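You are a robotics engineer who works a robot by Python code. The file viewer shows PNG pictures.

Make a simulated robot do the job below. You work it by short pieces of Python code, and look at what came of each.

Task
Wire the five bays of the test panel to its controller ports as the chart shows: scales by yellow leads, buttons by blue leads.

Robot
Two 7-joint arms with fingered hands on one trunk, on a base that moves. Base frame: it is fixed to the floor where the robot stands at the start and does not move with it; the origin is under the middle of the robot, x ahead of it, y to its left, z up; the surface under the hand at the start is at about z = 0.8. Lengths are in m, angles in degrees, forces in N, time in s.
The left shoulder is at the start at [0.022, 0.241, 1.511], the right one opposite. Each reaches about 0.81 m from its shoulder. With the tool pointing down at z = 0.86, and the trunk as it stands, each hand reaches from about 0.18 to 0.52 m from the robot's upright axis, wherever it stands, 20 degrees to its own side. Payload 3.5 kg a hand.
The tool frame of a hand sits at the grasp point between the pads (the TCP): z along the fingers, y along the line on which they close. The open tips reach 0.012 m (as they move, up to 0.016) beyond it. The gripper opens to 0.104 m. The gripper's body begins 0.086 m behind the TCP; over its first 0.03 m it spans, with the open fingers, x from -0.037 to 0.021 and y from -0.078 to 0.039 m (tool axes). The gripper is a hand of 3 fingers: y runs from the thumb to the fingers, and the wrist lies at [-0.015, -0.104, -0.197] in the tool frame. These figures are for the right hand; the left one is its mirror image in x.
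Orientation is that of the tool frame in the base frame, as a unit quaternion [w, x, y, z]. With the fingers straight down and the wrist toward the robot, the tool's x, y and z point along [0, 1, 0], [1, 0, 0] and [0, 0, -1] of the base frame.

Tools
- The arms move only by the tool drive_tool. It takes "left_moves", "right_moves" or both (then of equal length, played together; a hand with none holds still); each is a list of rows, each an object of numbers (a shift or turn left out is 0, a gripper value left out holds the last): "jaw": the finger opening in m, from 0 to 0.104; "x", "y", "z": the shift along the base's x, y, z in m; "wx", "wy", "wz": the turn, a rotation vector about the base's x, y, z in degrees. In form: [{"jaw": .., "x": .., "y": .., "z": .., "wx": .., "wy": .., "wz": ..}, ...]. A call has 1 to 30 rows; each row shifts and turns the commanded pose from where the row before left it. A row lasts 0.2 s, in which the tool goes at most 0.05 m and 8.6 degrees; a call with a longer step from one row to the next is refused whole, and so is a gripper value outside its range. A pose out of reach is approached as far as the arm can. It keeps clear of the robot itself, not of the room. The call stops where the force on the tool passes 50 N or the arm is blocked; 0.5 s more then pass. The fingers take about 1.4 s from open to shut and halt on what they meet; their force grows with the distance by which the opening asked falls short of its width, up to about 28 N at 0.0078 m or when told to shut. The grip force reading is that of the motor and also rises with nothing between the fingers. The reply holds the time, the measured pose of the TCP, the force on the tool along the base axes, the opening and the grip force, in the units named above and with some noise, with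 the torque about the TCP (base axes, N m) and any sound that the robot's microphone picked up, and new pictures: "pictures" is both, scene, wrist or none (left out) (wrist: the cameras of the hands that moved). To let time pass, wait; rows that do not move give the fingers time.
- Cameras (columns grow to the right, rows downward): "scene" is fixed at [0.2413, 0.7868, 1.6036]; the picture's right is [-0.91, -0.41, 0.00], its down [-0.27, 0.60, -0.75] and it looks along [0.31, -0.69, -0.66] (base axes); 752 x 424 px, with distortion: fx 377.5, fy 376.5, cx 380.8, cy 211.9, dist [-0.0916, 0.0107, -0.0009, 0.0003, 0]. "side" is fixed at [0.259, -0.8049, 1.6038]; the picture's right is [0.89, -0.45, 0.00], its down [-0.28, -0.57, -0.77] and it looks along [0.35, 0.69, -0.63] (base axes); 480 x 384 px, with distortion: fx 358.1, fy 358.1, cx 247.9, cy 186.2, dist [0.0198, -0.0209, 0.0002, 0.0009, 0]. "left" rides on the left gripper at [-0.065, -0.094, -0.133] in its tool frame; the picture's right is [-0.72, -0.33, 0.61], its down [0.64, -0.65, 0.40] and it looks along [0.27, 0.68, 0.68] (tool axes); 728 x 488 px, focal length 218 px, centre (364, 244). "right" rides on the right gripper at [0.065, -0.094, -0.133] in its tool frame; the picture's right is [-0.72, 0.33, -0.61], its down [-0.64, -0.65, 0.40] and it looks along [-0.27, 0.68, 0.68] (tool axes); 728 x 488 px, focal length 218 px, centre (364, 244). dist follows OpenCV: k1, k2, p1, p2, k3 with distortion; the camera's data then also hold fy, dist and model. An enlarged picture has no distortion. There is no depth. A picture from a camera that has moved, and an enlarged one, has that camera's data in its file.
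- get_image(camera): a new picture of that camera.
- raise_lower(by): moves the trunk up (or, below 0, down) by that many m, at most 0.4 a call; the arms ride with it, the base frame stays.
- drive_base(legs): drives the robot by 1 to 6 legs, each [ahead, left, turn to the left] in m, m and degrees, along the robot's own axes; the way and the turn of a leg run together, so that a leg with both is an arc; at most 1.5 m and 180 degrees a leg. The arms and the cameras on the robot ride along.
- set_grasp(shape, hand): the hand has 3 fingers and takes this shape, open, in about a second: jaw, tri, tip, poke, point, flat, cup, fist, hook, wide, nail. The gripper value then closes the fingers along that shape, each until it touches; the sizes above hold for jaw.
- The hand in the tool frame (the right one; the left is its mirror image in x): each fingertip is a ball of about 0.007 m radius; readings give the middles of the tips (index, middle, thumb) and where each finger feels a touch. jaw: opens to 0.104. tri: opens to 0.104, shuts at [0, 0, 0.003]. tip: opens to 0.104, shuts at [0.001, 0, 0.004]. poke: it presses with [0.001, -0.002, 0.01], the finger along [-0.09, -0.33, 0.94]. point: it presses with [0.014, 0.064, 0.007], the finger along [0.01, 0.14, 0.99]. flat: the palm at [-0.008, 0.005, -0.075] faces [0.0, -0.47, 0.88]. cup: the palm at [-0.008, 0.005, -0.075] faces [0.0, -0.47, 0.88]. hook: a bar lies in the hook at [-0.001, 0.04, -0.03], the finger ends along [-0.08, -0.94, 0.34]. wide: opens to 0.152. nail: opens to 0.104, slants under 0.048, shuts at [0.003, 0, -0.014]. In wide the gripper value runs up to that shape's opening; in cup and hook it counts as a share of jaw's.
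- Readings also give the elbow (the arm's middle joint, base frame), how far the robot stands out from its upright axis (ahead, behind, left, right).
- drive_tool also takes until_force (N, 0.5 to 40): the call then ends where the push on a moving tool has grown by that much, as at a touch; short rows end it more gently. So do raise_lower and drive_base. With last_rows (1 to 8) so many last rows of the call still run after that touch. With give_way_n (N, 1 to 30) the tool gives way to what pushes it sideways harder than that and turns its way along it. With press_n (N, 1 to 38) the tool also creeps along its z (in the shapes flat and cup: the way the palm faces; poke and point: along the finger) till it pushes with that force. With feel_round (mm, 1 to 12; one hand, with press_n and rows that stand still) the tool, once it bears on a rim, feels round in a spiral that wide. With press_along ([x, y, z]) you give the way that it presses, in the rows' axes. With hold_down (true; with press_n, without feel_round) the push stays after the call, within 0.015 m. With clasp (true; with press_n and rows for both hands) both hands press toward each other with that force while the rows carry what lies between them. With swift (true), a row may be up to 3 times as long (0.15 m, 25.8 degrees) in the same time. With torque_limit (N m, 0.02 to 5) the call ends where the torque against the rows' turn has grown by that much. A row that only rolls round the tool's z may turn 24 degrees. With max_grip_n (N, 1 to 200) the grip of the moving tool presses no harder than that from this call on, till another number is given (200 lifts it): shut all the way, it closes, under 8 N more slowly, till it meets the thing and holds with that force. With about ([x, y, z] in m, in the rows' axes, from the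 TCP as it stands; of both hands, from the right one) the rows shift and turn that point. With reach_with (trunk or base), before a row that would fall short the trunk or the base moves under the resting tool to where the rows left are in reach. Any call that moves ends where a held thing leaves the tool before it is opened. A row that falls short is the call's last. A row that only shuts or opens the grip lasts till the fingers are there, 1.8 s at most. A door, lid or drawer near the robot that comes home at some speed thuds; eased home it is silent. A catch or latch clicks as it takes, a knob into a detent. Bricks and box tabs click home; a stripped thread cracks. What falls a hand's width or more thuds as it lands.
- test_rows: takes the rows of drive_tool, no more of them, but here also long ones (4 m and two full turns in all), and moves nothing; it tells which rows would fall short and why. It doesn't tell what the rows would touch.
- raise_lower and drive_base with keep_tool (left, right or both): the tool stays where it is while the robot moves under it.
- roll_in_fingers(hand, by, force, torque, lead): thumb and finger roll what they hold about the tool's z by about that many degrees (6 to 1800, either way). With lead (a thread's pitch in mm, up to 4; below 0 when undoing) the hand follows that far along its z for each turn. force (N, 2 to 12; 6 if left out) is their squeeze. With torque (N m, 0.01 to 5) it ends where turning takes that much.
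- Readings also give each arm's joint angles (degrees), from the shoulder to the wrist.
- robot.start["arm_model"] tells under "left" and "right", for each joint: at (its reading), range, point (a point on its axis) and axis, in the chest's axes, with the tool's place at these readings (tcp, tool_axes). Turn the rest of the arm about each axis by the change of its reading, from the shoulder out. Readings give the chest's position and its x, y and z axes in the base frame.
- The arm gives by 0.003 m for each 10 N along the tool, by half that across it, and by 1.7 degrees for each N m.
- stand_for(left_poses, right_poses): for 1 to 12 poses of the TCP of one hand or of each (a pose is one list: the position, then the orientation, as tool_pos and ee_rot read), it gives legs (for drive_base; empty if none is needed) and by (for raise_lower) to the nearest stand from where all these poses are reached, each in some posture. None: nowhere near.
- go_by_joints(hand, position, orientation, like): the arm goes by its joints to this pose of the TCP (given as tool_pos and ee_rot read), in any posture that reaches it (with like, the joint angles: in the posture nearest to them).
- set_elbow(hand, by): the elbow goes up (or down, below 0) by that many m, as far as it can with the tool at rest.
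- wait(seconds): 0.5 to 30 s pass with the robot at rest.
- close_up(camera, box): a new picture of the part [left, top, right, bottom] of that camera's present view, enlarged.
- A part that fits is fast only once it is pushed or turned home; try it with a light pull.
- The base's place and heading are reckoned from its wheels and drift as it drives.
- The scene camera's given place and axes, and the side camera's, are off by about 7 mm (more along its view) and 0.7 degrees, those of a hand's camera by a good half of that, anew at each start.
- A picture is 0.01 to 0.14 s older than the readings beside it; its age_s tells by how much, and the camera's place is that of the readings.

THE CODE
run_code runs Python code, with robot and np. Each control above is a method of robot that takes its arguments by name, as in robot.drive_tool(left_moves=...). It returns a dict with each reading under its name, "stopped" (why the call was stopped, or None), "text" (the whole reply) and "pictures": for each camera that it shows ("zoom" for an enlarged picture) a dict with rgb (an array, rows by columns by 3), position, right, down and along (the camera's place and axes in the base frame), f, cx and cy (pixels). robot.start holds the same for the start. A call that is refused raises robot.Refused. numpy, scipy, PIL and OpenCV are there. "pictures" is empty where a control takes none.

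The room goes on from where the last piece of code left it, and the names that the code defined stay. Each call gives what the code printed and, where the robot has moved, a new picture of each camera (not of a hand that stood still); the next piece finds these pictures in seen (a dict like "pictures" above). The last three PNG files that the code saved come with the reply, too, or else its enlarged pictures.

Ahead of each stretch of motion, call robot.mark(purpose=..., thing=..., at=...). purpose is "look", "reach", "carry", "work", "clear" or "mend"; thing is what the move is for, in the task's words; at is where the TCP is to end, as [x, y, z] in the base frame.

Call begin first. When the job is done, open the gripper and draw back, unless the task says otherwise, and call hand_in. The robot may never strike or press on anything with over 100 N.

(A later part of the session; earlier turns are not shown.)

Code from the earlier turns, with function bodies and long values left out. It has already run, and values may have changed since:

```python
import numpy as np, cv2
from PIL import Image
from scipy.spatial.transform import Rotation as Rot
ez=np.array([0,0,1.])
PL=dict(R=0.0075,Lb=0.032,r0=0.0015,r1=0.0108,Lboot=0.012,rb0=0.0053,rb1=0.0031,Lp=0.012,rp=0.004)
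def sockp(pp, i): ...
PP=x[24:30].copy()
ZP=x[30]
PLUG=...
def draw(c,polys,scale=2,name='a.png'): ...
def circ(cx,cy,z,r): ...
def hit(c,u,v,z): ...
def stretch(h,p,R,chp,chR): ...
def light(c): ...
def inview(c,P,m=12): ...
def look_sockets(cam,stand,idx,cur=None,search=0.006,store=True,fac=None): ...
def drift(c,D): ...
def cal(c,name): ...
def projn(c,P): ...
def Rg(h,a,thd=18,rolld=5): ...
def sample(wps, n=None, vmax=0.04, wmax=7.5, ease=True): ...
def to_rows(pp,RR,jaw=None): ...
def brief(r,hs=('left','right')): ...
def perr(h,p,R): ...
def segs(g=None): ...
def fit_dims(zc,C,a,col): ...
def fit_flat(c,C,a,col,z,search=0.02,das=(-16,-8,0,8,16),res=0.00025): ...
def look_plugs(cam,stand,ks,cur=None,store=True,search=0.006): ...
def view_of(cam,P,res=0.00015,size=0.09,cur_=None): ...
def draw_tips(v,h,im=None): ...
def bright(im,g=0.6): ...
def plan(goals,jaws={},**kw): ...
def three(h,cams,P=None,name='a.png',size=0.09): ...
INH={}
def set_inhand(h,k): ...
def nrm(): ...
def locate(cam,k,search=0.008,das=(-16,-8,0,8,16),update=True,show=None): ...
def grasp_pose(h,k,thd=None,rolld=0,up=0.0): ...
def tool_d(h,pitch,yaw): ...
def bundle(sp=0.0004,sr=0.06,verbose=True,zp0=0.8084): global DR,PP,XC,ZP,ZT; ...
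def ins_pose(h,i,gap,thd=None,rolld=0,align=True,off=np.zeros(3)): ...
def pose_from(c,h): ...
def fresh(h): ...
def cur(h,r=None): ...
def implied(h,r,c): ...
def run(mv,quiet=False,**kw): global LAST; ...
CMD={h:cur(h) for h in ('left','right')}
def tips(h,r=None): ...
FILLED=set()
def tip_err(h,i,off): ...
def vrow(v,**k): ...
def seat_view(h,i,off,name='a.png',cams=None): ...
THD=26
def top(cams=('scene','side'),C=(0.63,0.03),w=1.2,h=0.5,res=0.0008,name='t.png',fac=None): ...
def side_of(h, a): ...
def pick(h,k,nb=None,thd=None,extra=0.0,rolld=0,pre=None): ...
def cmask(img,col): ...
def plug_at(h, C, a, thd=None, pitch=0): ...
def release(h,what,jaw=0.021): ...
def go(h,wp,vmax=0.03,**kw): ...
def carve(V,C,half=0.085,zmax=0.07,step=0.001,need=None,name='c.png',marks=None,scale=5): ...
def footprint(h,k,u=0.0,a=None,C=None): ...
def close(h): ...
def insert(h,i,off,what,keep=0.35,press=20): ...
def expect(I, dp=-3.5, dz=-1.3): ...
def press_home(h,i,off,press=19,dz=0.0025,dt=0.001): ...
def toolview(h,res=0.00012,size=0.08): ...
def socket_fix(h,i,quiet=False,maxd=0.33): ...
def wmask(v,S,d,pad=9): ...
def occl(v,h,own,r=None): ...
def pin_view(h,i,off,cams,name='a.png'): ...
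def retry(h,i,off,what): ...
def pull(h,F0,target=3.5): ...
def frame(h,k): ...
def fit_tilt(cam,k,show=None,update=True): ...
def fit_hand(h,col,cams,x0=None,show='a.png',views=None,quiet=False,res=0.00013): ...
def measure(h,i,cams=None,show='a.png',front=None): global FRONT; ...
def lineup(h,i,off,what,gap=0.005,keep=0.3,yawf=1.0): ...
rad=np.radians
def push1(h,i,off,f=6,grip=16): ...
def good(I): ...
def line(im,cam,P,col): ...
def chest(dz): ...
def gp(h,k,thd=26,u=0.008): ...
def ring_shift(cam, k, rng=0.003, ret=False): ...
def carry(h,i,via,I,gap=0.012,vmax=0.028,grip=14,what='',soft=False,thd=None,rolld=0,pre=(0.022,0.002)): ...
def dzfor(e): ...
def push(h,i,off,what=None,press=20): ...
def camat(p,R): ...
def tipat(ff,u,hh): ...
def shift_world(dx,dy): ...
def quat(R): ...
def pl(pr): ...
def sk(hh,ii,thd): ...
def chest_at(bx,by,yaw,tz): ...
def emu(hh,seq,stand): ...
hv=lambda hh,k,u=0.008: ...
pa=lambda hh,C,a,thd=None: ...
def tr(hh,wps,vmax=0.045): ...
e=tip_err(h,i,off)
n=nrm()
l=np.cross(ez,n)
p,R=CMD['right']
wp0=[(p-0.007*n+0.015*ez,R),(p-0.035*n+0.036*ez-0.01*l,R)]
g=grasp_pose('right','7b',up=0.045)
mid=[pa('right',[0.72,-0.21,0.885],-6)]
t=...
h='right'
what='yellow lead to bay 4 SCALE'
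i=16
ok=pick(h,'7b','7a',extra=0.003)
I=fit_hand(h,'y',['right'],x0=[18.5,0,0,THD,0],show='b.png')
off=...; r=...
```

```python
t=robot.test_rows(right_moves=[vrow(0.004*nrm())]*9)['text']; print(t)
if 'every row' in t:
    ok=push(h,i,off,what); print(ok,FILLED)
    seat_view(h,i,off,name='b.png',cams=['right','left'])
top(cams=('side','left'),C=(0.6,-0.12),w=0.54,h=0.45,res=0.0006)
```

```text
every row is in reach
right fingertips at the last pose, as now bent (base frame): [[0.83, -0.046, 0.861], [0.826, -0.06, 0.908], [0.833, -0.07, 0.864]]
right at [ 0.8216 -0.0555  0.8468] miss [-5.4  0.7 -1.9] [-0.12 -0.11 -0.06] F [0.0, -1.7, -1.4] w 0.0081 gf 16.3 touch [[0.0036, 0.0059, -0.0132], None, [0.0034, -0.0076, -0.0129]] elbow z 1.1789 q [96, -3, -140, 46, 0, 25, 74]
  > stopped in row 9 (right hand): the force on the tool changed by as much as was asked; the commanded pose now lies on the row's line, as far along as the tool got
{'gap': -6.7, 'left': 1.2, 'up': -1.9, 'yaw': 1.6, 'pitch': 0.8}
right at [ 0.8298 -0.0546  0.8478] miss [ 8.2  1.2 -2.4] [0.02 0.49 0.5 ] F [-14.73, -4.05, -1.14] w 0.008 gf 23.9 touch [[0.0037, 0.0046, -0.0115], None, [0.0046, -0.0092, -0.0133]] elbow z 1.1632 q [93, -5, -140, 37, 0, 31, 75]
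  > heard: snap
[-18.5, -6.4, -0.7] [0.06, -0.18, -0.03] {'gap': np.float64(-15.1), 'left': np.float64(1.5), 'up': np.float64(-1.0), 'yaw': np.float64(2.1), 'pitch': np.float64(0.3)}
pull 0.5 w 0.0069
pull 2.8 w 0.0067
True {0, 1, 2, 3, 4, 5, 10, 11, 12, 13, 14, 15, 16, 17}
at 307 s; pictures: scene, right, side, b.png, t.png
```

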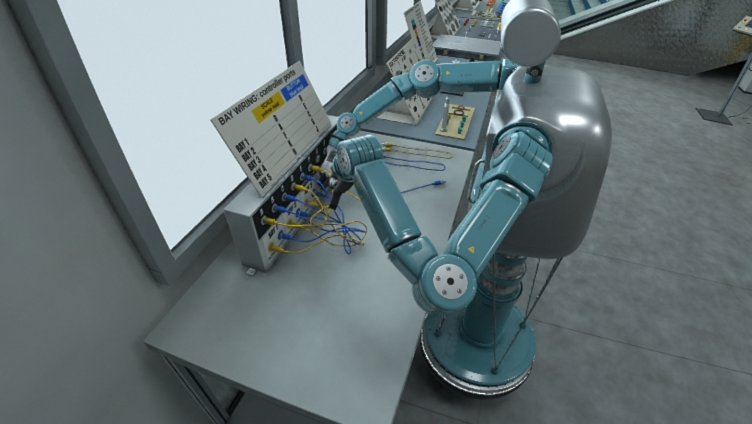

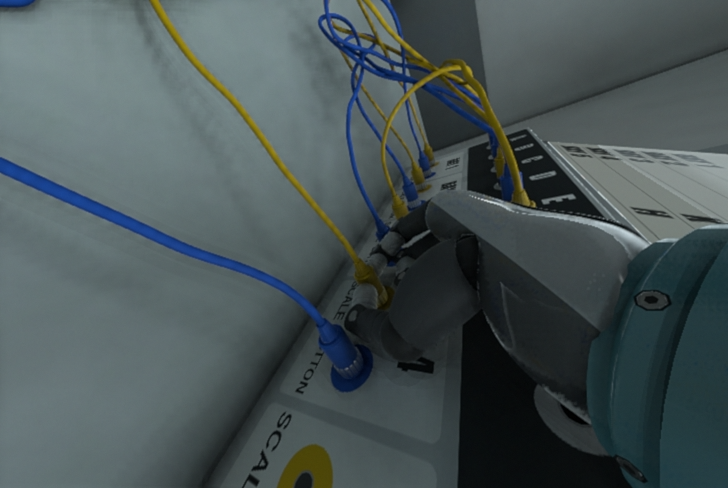

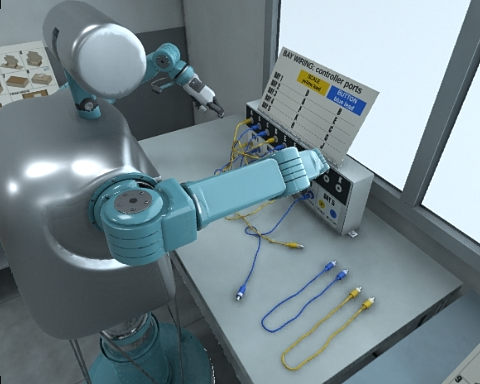

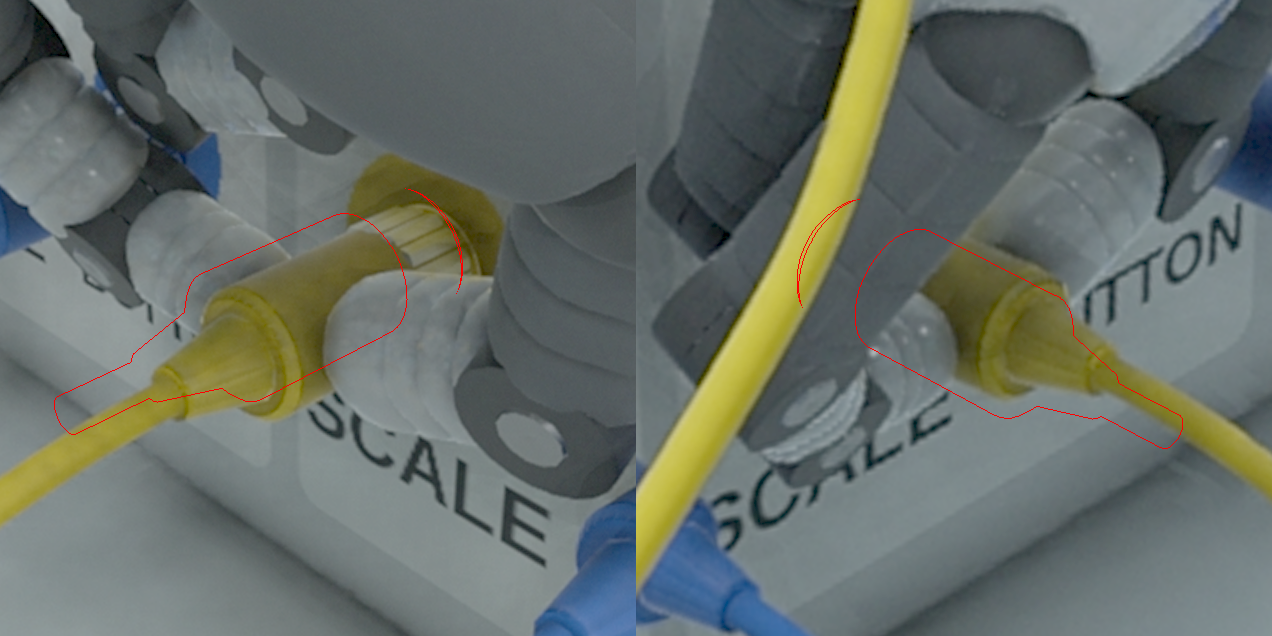

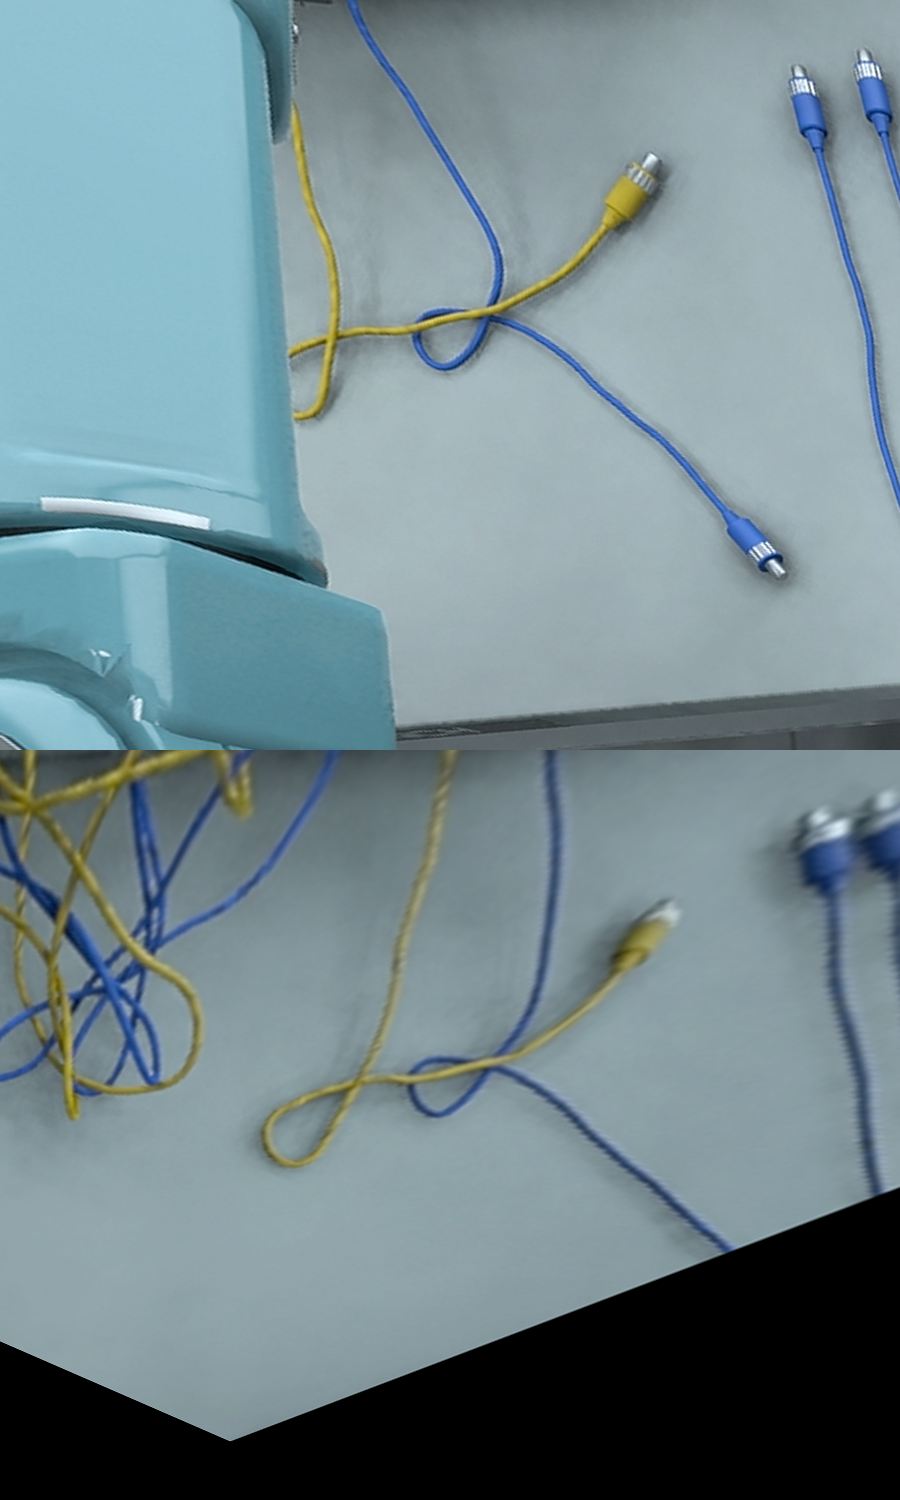

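```python
FRONT=-0.001; ims=[]
PLUG['7a']['C']=np.array([0.709,-0.228,ZP]); PLUG['7a']['a']=rad(-33)
PLUG['8b']['C']=np.array([0.499,-0.301,ZP]); PLUG['8b']['a']=rad(-143)
for k in ['7a','8b']:
    f,im=locate('side',k,search=0.010,das=(-10,-5,0,5,10)); ims.append(cv2.resize(im,(450,450)))
Image.fromarray(np.hstack(ims)).save('a.png')
n=nrm(); l=np.cross(ez,n); p,R=CMD['right']
wp0=[(p-0.005*n+0.016*ez+0.001*l,R),(p-0.035*n+0.04*ez,R)]
g=grasp_pose('right','8b',up=0.045)
wr=wp0+[pa('right',[0.71,-0.14,0.91],-25),pa('right',[0.635,-0.245,0.895],-88),pa('right',[0.55,-0.29,0.87],-130),g]
print(tr('right',wr+[gp('right','8b',u=0)]))
mr=plan({'right':wr},vmax=0.04)['right_moves']
wl=[pa('left',[0.68,-0.02,1.02],-5),pa('left',[0.70,-0.17,0.93],-25),grasp_pose('left','7a',up=0.045)]
ml=plan({'left':wl},jaws={'left':0.022},vmax=0.042)['left_moves']
N=min(30,max(len(mr),len(ml)+12)); print(len(mr),len(ml),N)
mv=dict(right_moves=mr+[{}]*(N-len(mr)),left_moves=[{}]*(N-len(ml))+ml)
print(robot.test_rows(**mv)['text'])
```

```text
7a side C [ 0.708  -0.231   0.8084] moved [-1. -3.] a -35.4 err 0.05
8b side C [ 0.497  -0.305   0.8084] moved [-2. -4.] a -138.4 err 0.09
every row is in reach
23 13 25
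every row is in reach
left fingertips at the last pose, as now bent (base frame): [[0.689, -0.257, 0.852], [0.703, -0.224, 0.887], [0.725, -0.203, 0.853]]
right fingertips at the last pose, as now bent (base frame): [[0.508, -0.308, 0.853], [0.506, -0.293, 0.9], [0.493, -0.291, 0.855]]
at 307 s; pictures: scene, side, a.png
```

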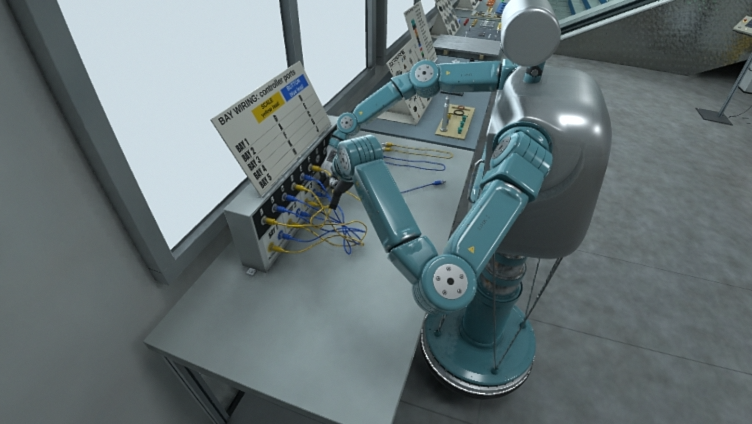

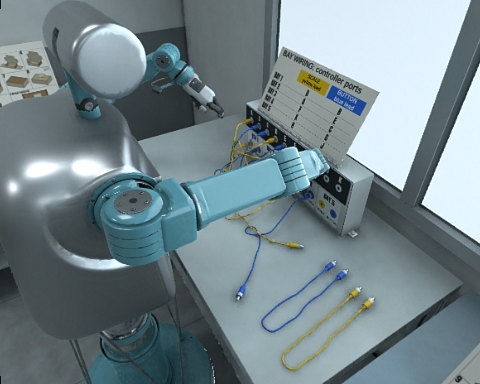

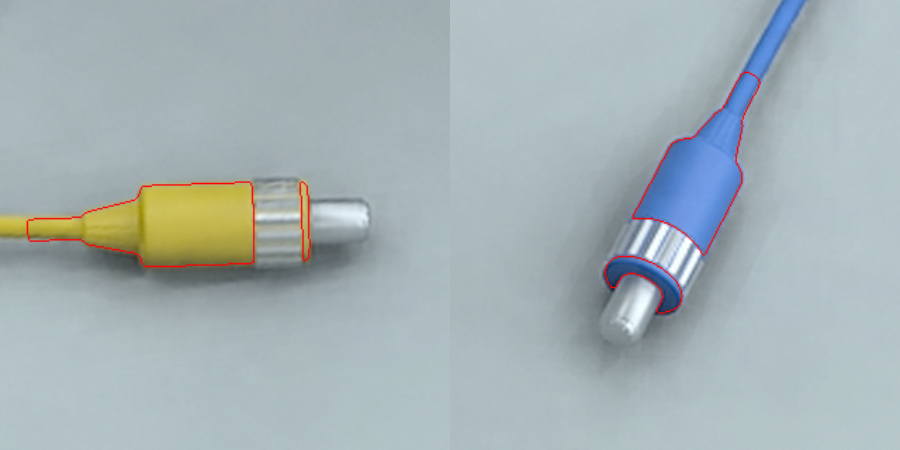

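```python
release('right',what,0.0175)
for k_,row in enumerate(mv['right_moves']):
    if k_==4: row['jaw']=0.022
robot.mark(purpose='reach',thing='other plug of the yellow lead of bay 4',at=grasp_pose('left','7a')[0].tolist())
r=run(mv)
FRONT=-0.001; ims=[]
for cam,k in (('left','7a'),('right','8b')):
    f,im=locate(cam,k,search=0.005,das=(-6,0,6)); ims.append(cv2.resize(im,(500,500)))
Image.fromarray(np.hstack(ims)).save('a.png')
top(cams=('left','right'),C=(0.58,-0.05),w=0.5,h=0.4,res=0.0006)
```

```text
right at [ 0.4927 -0.3052  0.841 ] miss [-2.1  2.  -1. ] [ 0.14  0.02 -0.21] F [-0.3, 0.3, 0.3] w 0.0223 gf 0.1 touch None elbow z 1.1529 q [90, 14, -123, 123, 77, -107, 160]
left at [ 0.7114 -0.2365  0.8419] miss [ 0.2 -2.7  0.3] [ 0.05  0.23 -0.17] F [-0.2, 0.2, 0.3] w 0.0222 gf 0.0 touch None elbow z 1.0467 q [62, -4, -63, 53, 82, -63, -98]
7a left C [ 0.7082 -0.2322  0.8084] moved [ 0.2 -1.3] a -36.1 err 0.05
8b right C [ 0.4976 -0.304   0.8084] moved [0.6 1. ] a -138.8 err 0.1
at 315 s; pictures: scene, right, left, side, a.png, t.png
```

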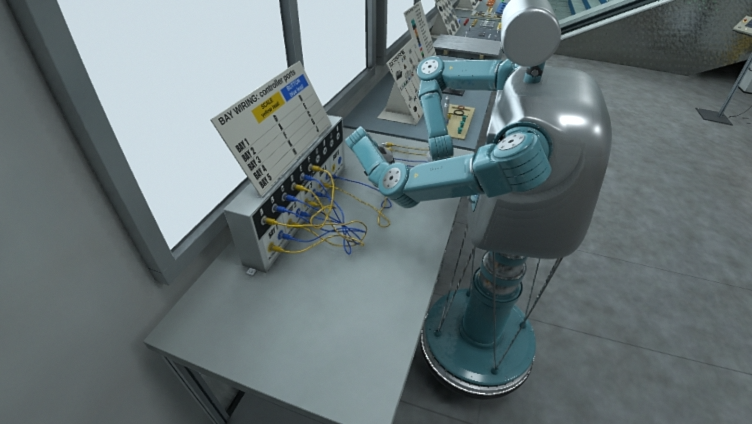

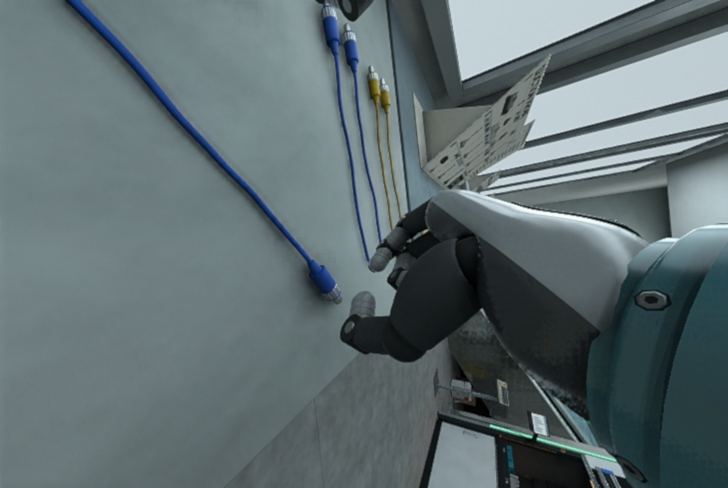

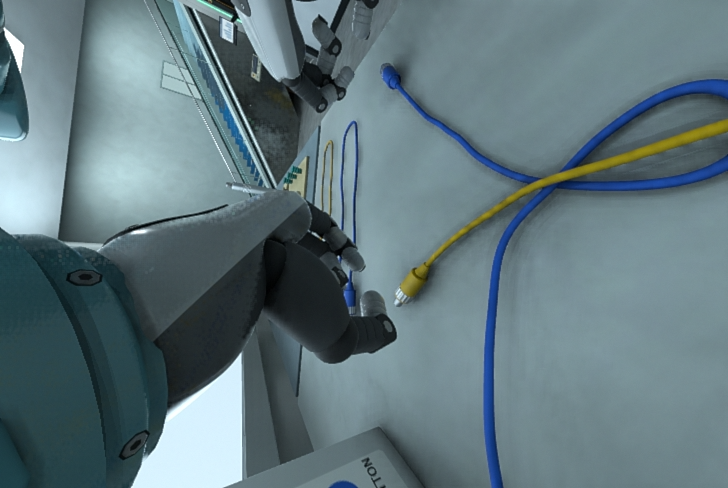

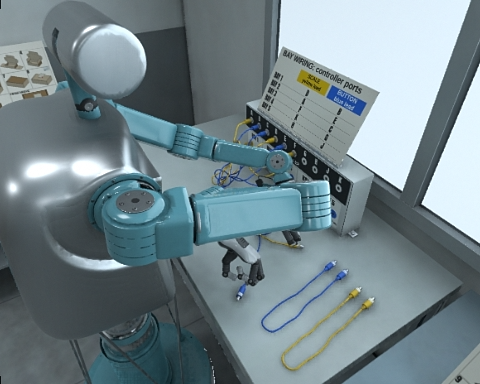

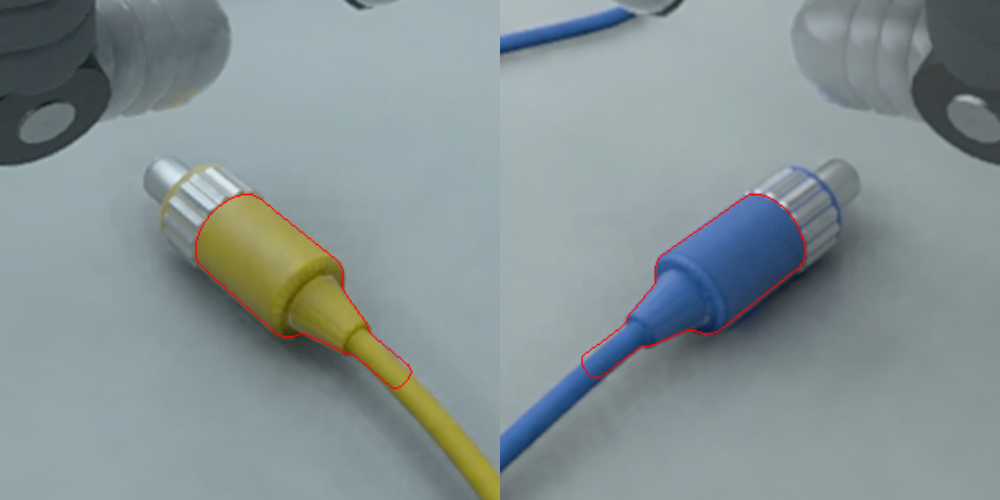

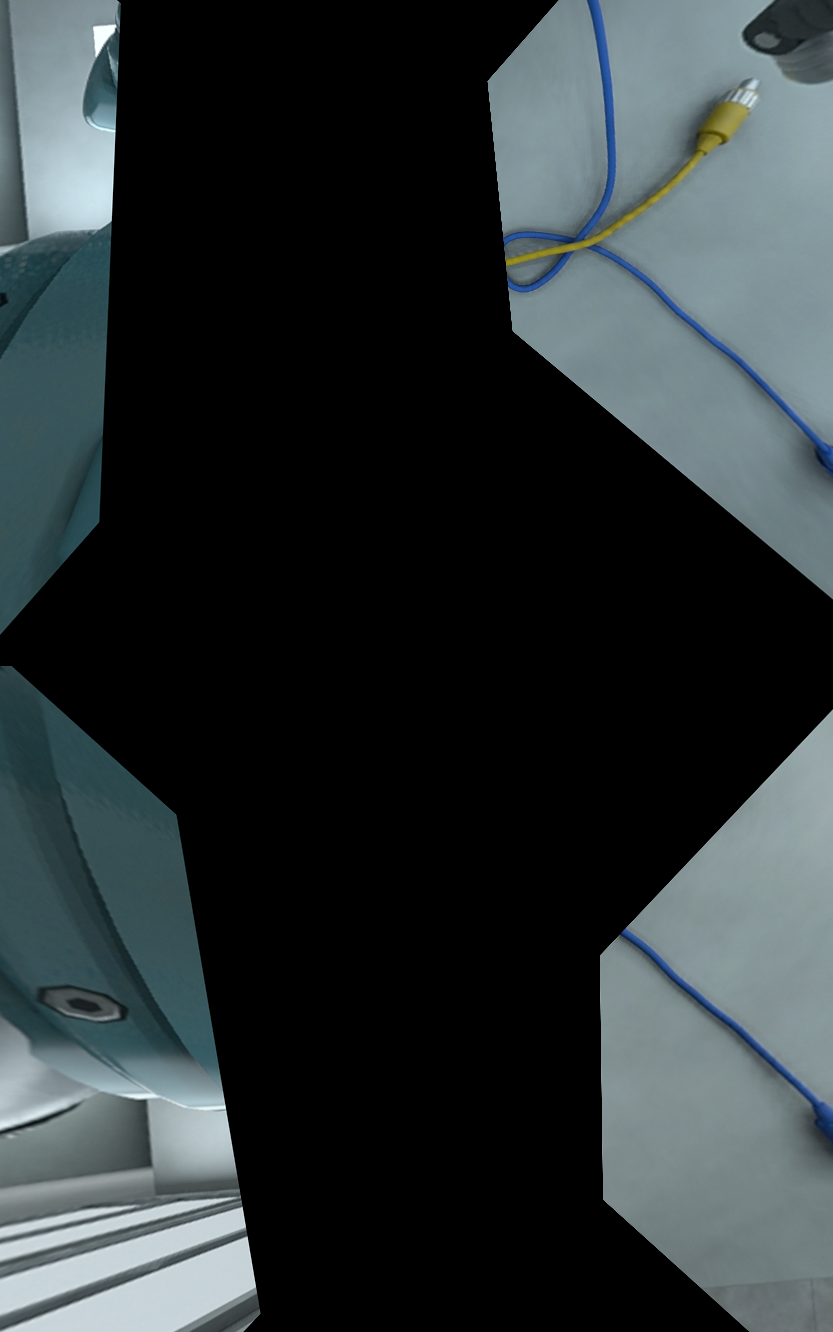

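```python
print(tr('left',[grasp_pose('left','7a',up=0.02),gp('left','7a',u=0)]))
okL=pick('left','7a'); print(okL)
IL=fit_hand('left','y',['left'],x0=[18.5,0,0,THD,0],show='a.png')
robot.mark(purpose='reach',thing='other plug of the blue lead of bay 4',at=grasp_pose('right','8b')[0].tolist())
f,im=locate('right','8b',search=0.004,das=(-4,0,4))
okR=pick('right','8b'); print(okR)
IR=fit_hand('right','b',['right'],x0=[18.5,0,0,THD,0],show='b.png')
top(cams=('scene',),C=(0.6,0.05),w=0.5,h=0.45,res=0.0006)
```

```text
every row is in reach
left at [ 0.7106 -0.2342  0.7982] miss [-0.7  0.9 -0.4] [ 0.16 -0.17  0.18] F [0.9, -0.6, 1.0] w 0.0222 gf 0.1 touch None elbow z 1.0474 q [64, -5, -74, 46, 93, -55, -105]
left at [ 0.71   -0.2325  0.7958] miss [-0.6  1.7 -2.4] [-0.2   0.11 -0.05] F [-0.17, -0.3, 1.57] w 0.0126 gf 5.7 touch [[-0.0036, 0.0077, -0.0111], None, [-0.0045, -0.0075, -0.0145]] elbow z 1.045 q [63, -5, -73, 45, 94, -55, -106]
tips over table [6.4 7.7]
True
in hand left ['left'] [19.0, 0.3, 1.1, 26.2, -0.1] err [0.169] tip [25.2  0.1 -2. ]
8b right C [ 0.4976 -0.3039  0.8084] moved [-0.1  0. ] a -138.8 err 0.1
right at [ 0.4944 -0.308   0.7964] miss [-0.8 -1.3 -1.2] [-0.02 -0.03  0.21] F [-1.1, -0.1, -0.2] w 0.0223 gf 0.1 touch None elbow z 1.1289 q [85, 13, -127, 117, 72, -104, 158]
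right at [ 0.4949 -0.3077  0.7951] miss [ 0.5  0.3 -1.3] [ 0.06 -0.06  0.01] F [-0.17, -0.15, 1.16] w 0.01 gf 5.5 touch [[0.0017, 0.0059, -0.0108], None, [0.0022, -0.008, -0.013]] elbow z 1.1251 q [85, 13, -127, 117, 71, -104, 158]
tips over table [5.3 6.7]
True
in hand right ['right'] [17.3, -0.0, 0.7, 25.8, -0.1] err [0.129] tip [-24.6  -1.3  -3.2]
at 321 s; pictures: scene, right, left, side, a.png, b.png, t.png
```

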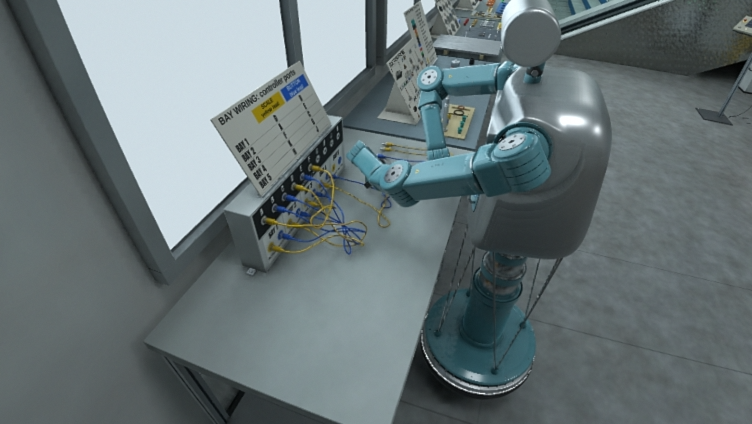

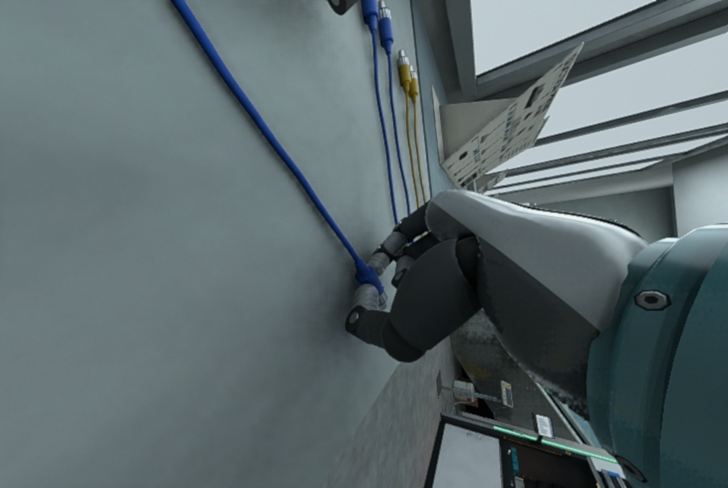

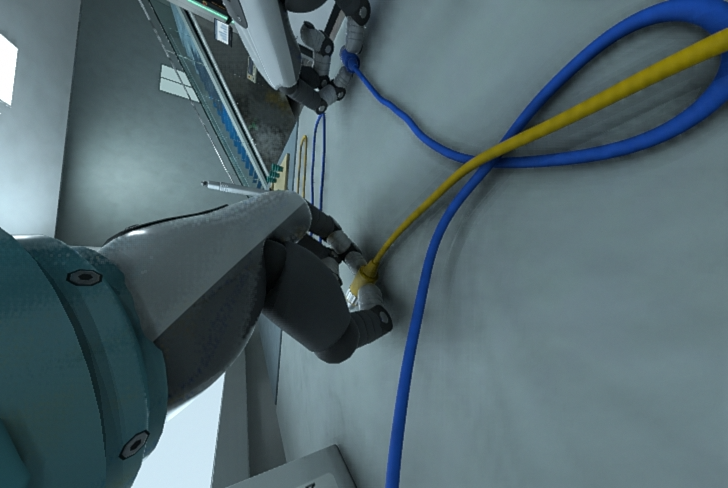

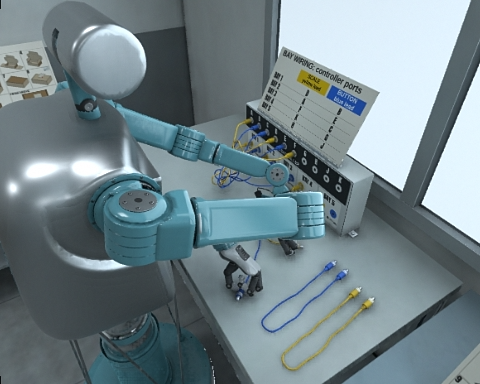

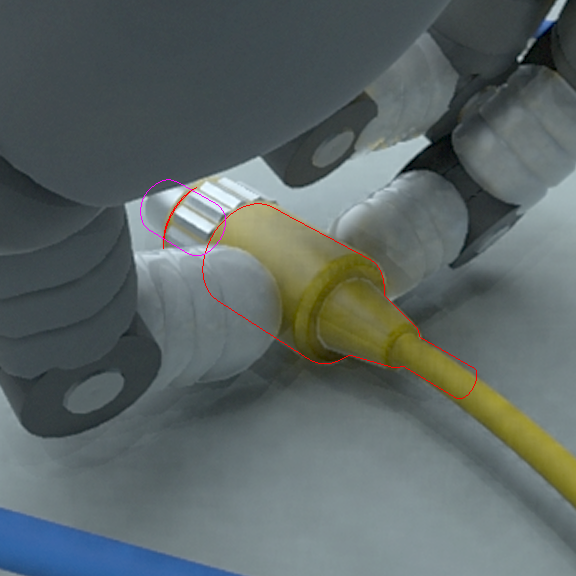

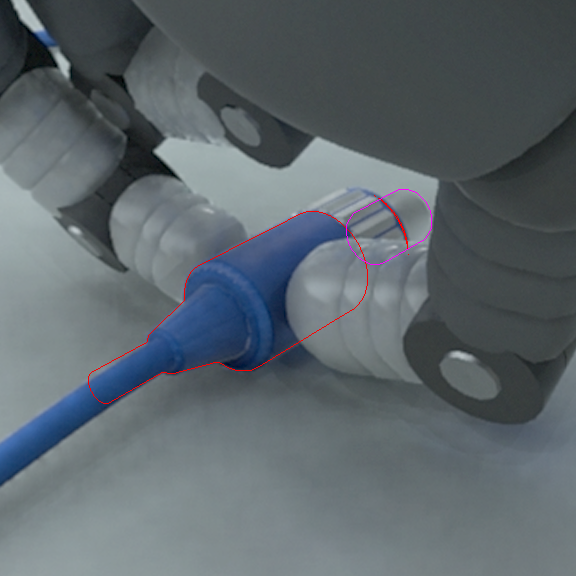

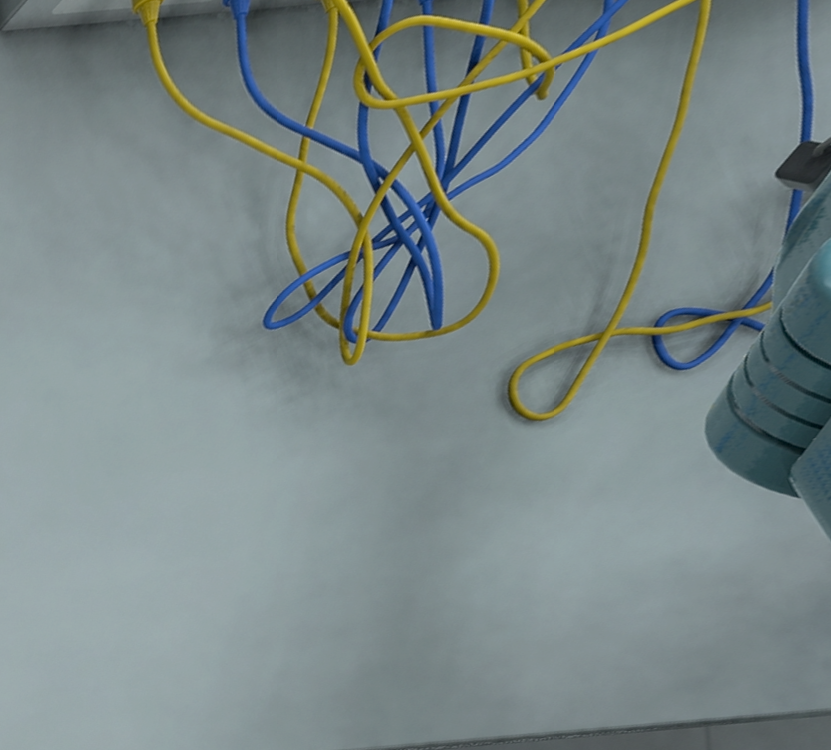

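```python
hh='left'; p0,R0=CMD[hh]
wp=[pa(hh,[0.698,-0.21,0.865],-31),pa(hh,[0.625,-0.07,0.885],-14),pa(hh,[0.548,0.01,0.855],0),pa(hh,[0.535,0.04,ZP+0.004],8)]
rows=[dict(z=0.001),dict(z=0.001),dict(z=0.003)]+to_rows(*sample([(p0+0.005*ez,R0)]+wp,vmax=0.028))
t=robot.test_rows(left_moves=rows)['text']; print(t)
if 'every row' in t:
    robot.mark(purpose='carry',thing='yellow lead of bay 4, held aside till port K is due',at=wp[-1][0].tolist())
    r=run({'left_moves':rows},max_grip_n=7)
    FRONT=-0.001
    IL=fit_hand('left','y',['left'],x0=IL['x'],show='a.png')
    top(cams=('scene','side'),C=(0.6,-0.1),w=0.54,h=0.45,res=0.0006)
```

```text
every row is in reach
left fingertips at the last pose, as now bent (base frame): [[0.536, 0.027, 0.81], [0.526, 0.04, 0.857], [0.532, 0.052, 0.813]]
left at [0.5442 0.0388 0.7987] miss [ 1.  -1.9 -1.8] [-0.13  0.13 -0.28] F [0.7, 0.2, 0.3] w 0.0106 gf 3.3 touch [[-0.0016, 0.0061, -0.0124], None, [-0.0033, -0.0085, -0.0152]] elbow z 1.0621 q [37, 61, -74, 128, 32, -34, -20]
in hand left ['left'] [20.4, 0.2, 0.1, 21.6, 1.4] err [0.157] tip [27.   0.5 -2.8]
at 325 s; pictures: scene, left, side, a.png, t.png
```

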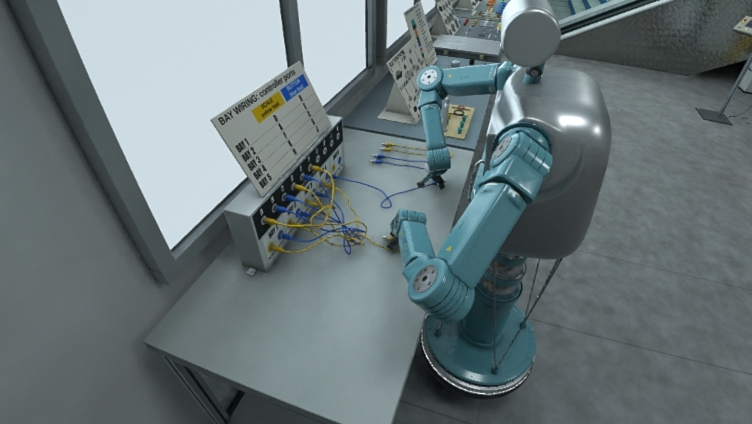

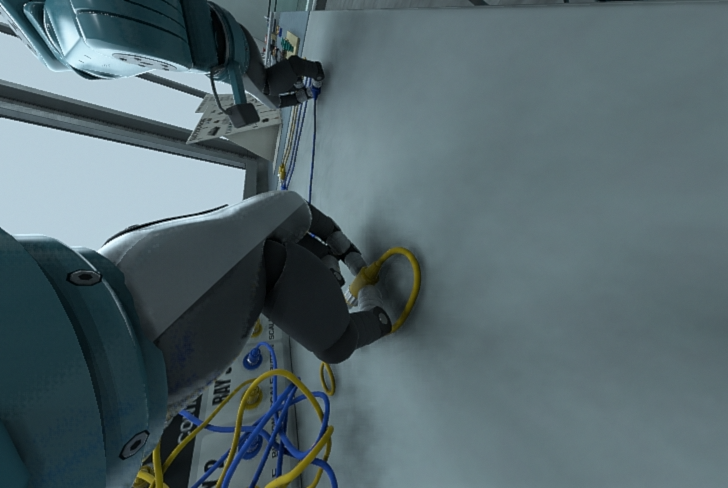

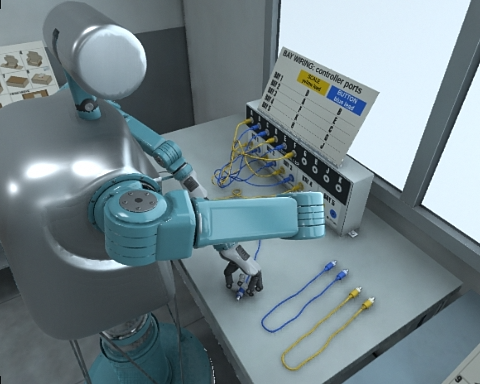

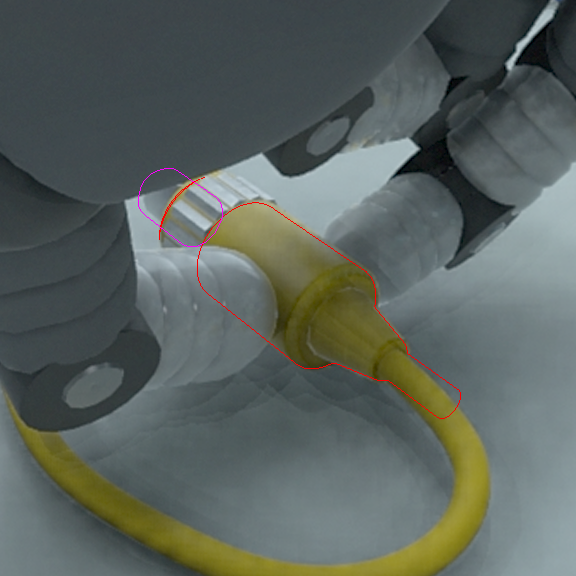

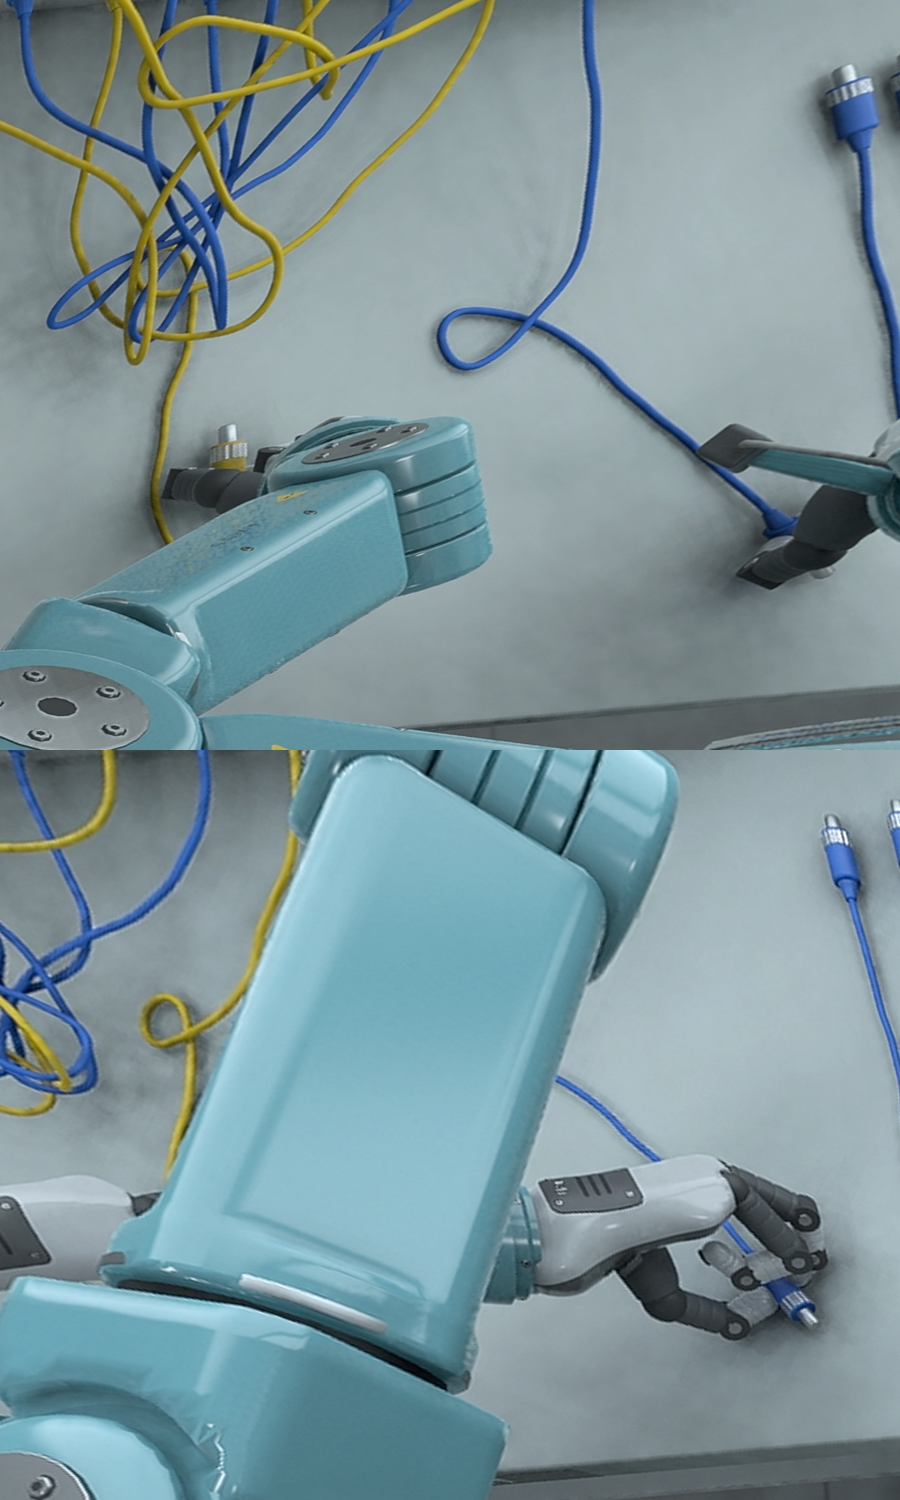

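```python
h='right'; what='blue lead of bay 4 to port G'; i=6
via=[pa(h,[0.515,-0.29,0.86],-131),pa(h,[0.61,-0.215,0.92],-88),pa(h,[0.685,-0.12,0.97],-30),pa(h,[0.75,-0.068,0.972],0,22)]
r=carry(h,i,via,expect(IR,dp=-6),what=what,grip=12,pre=(0.016,0.004))
if r:
    off=measure(h,i,['right'])
    three(h,['scene','side','left'],name='b.png')
```

```text
right at [ 0.8043 -0.0583  0.9496] miss [1.3 0.3 0.5] [ 0.33 -0.3  -0.13] F [-0.2, 0.4, 0.0] w 0.0075 gf 11.9 touch [[0.0013, 0.0059, -0.01], None, [0.0015, -0.0084, -0.0112]] elbow z 1.2101 q [99, 11, -108, 66, 115, -34, -53]
in hand right ['right'] [18.0, -0.1, -0.5, 13.1, 1.1] err [0.149] tip [-26.9  -1.1  -7.8]
rings [('H', 48), ('J', 17), ('y3', 25), ('b3', 37), ('y4', 36), ('b4', 37), ('y5', 48)] -> socket offset [ 0.74 -0.19  1.29] median 0.08
{'gap': 11.5, 'left': 0.5, 'up': 4.2, 'yaw': 1.1, 'pitch': 7.0}
at 331 s; pictures: scene, right, side, a.png, b.png
```

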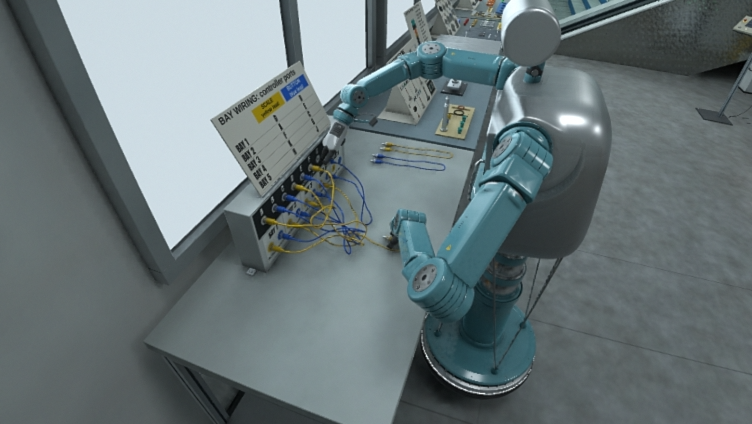

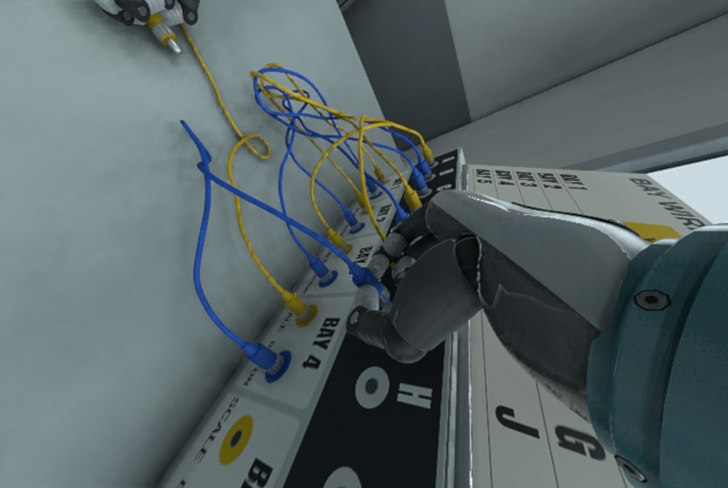

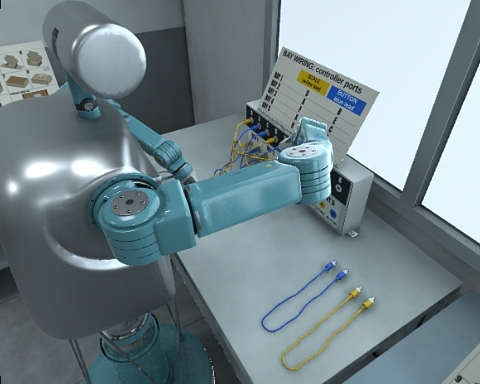

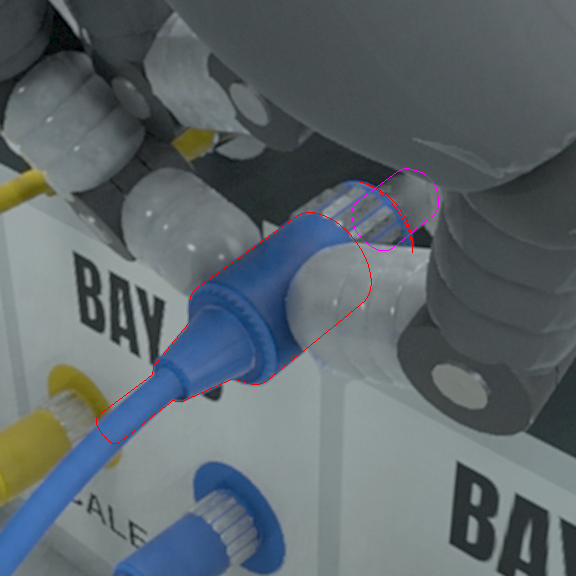

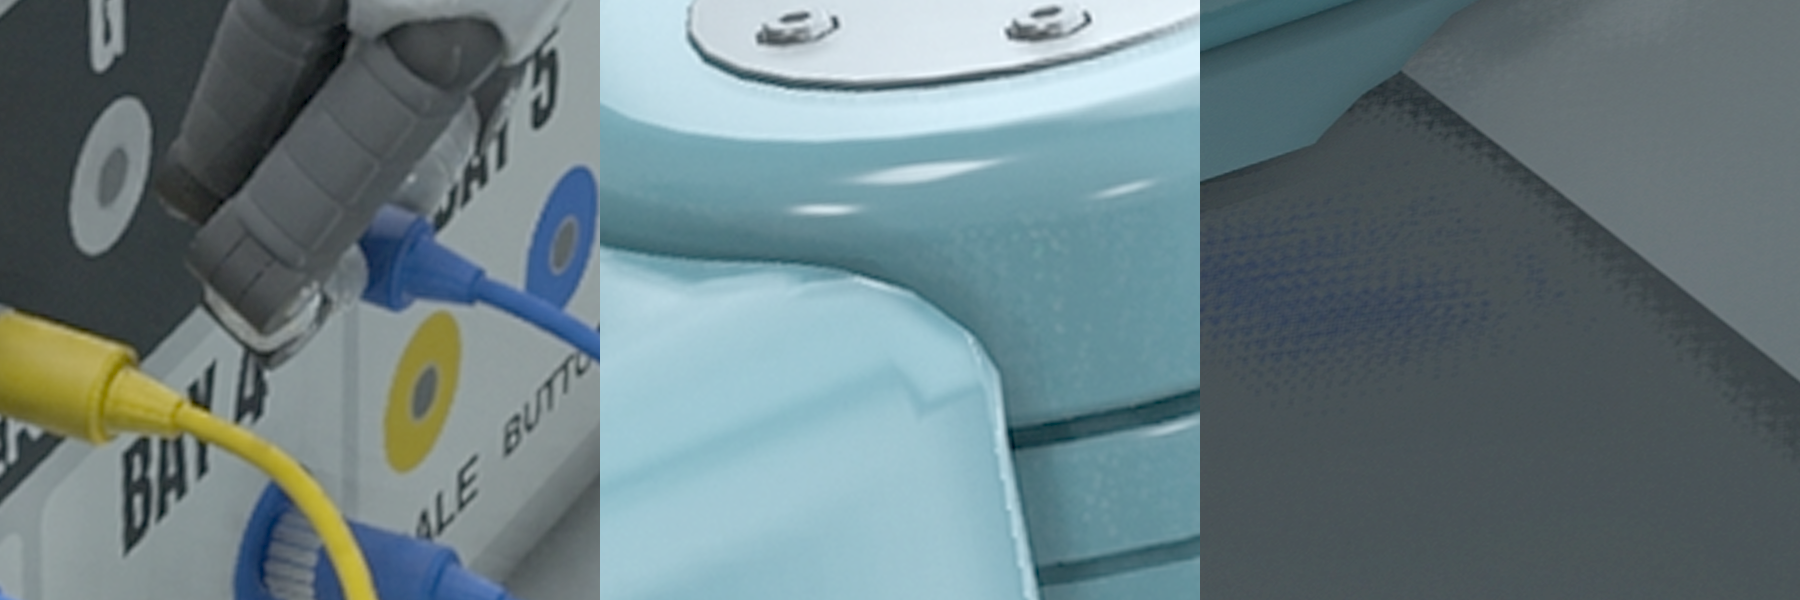

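```python
def lineup(h,i,off,what,gap=0.005,maxp=3.5,grip=14):
    n=nrm(); I=INH[h]; p,R=CMD[h]
    d=R@I['d']; w=np.cross(d,n); l=np.cross(ez,n); wl=w@l
    if wl>0: w=w-l*(wl-min(0.7*wl,np.radians(maxp)))
    R2=Rot.from_rotvec(w).as_matrix()@R; tip=I['S']+PL['Lp']*I['d']; S=sockp(PP,i)+off
    g=(S-gap*n-R2@tip,R2)
    robot.mark(purpose='work',thing=what,at=(g[0]+(gap+0.011)*n).tolist())
    return run({h+'_moves':to_rows(*sample([(p,R),g],vmax=0.005,wmax=3,ease=False))},quiet=True,max_grip_n=grip)
off=measure(h,i,['right','scene'],show='b.png')
r=lineup(h,i,off,what,grip=12); print(r['right_miss'],r['right_joint angles'],r['right_gripper_force'])
off=measure(h,i,['right','scene'])
```

```text
in hand right ['right', 'scene'] [18.0, -0.0, -0.5, 14.1, 2.0, 0.4, 1.3] err [0.148, 0.093] tip [-26.8  -0.6  -7.3]
rings [('H', 48), ('J', 17), ('y3', 25), ('b3', 37), ('y4', 37), ('b4', 37), ('y5', 48)] -> socket offset [ 0.74 -0.19  1.29] median 0.08
{'gap': 11.4, 'left': 1.0, 'up': 3.7, 'yaw': 2.0, 'pitch': 6.0}
(array([-0.6, -1. ,  0.2]), array([-0.31,  0.09, -0.21])) [98.5, 9.3, -106.9, 60.2, 117.5, -38.8, -53.8] 11.5
in hand right ['right', 'scene'] [18.0, 0.0, -0.5, 14.2, 2.3, -0.1, 1.3] err [0.164, 0.069] tip [-26.8  -0.5  -7.3]
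rings [('D', 11), ('H', 48), ('J', 19), ('y3', 23), ('b3', 36), ('y4', 37), ('b4', 37), ('y5', 48)] -> socket offset [ 0.5  -0.43  1.09] median 0.08
{'gap': 5.4, 'left': -0.6, 'up': 0.3, 'yaw': 0.1, 'pitch': 2.3}
at 332 s; pictures: scene, right, side, b.png, a.png
```

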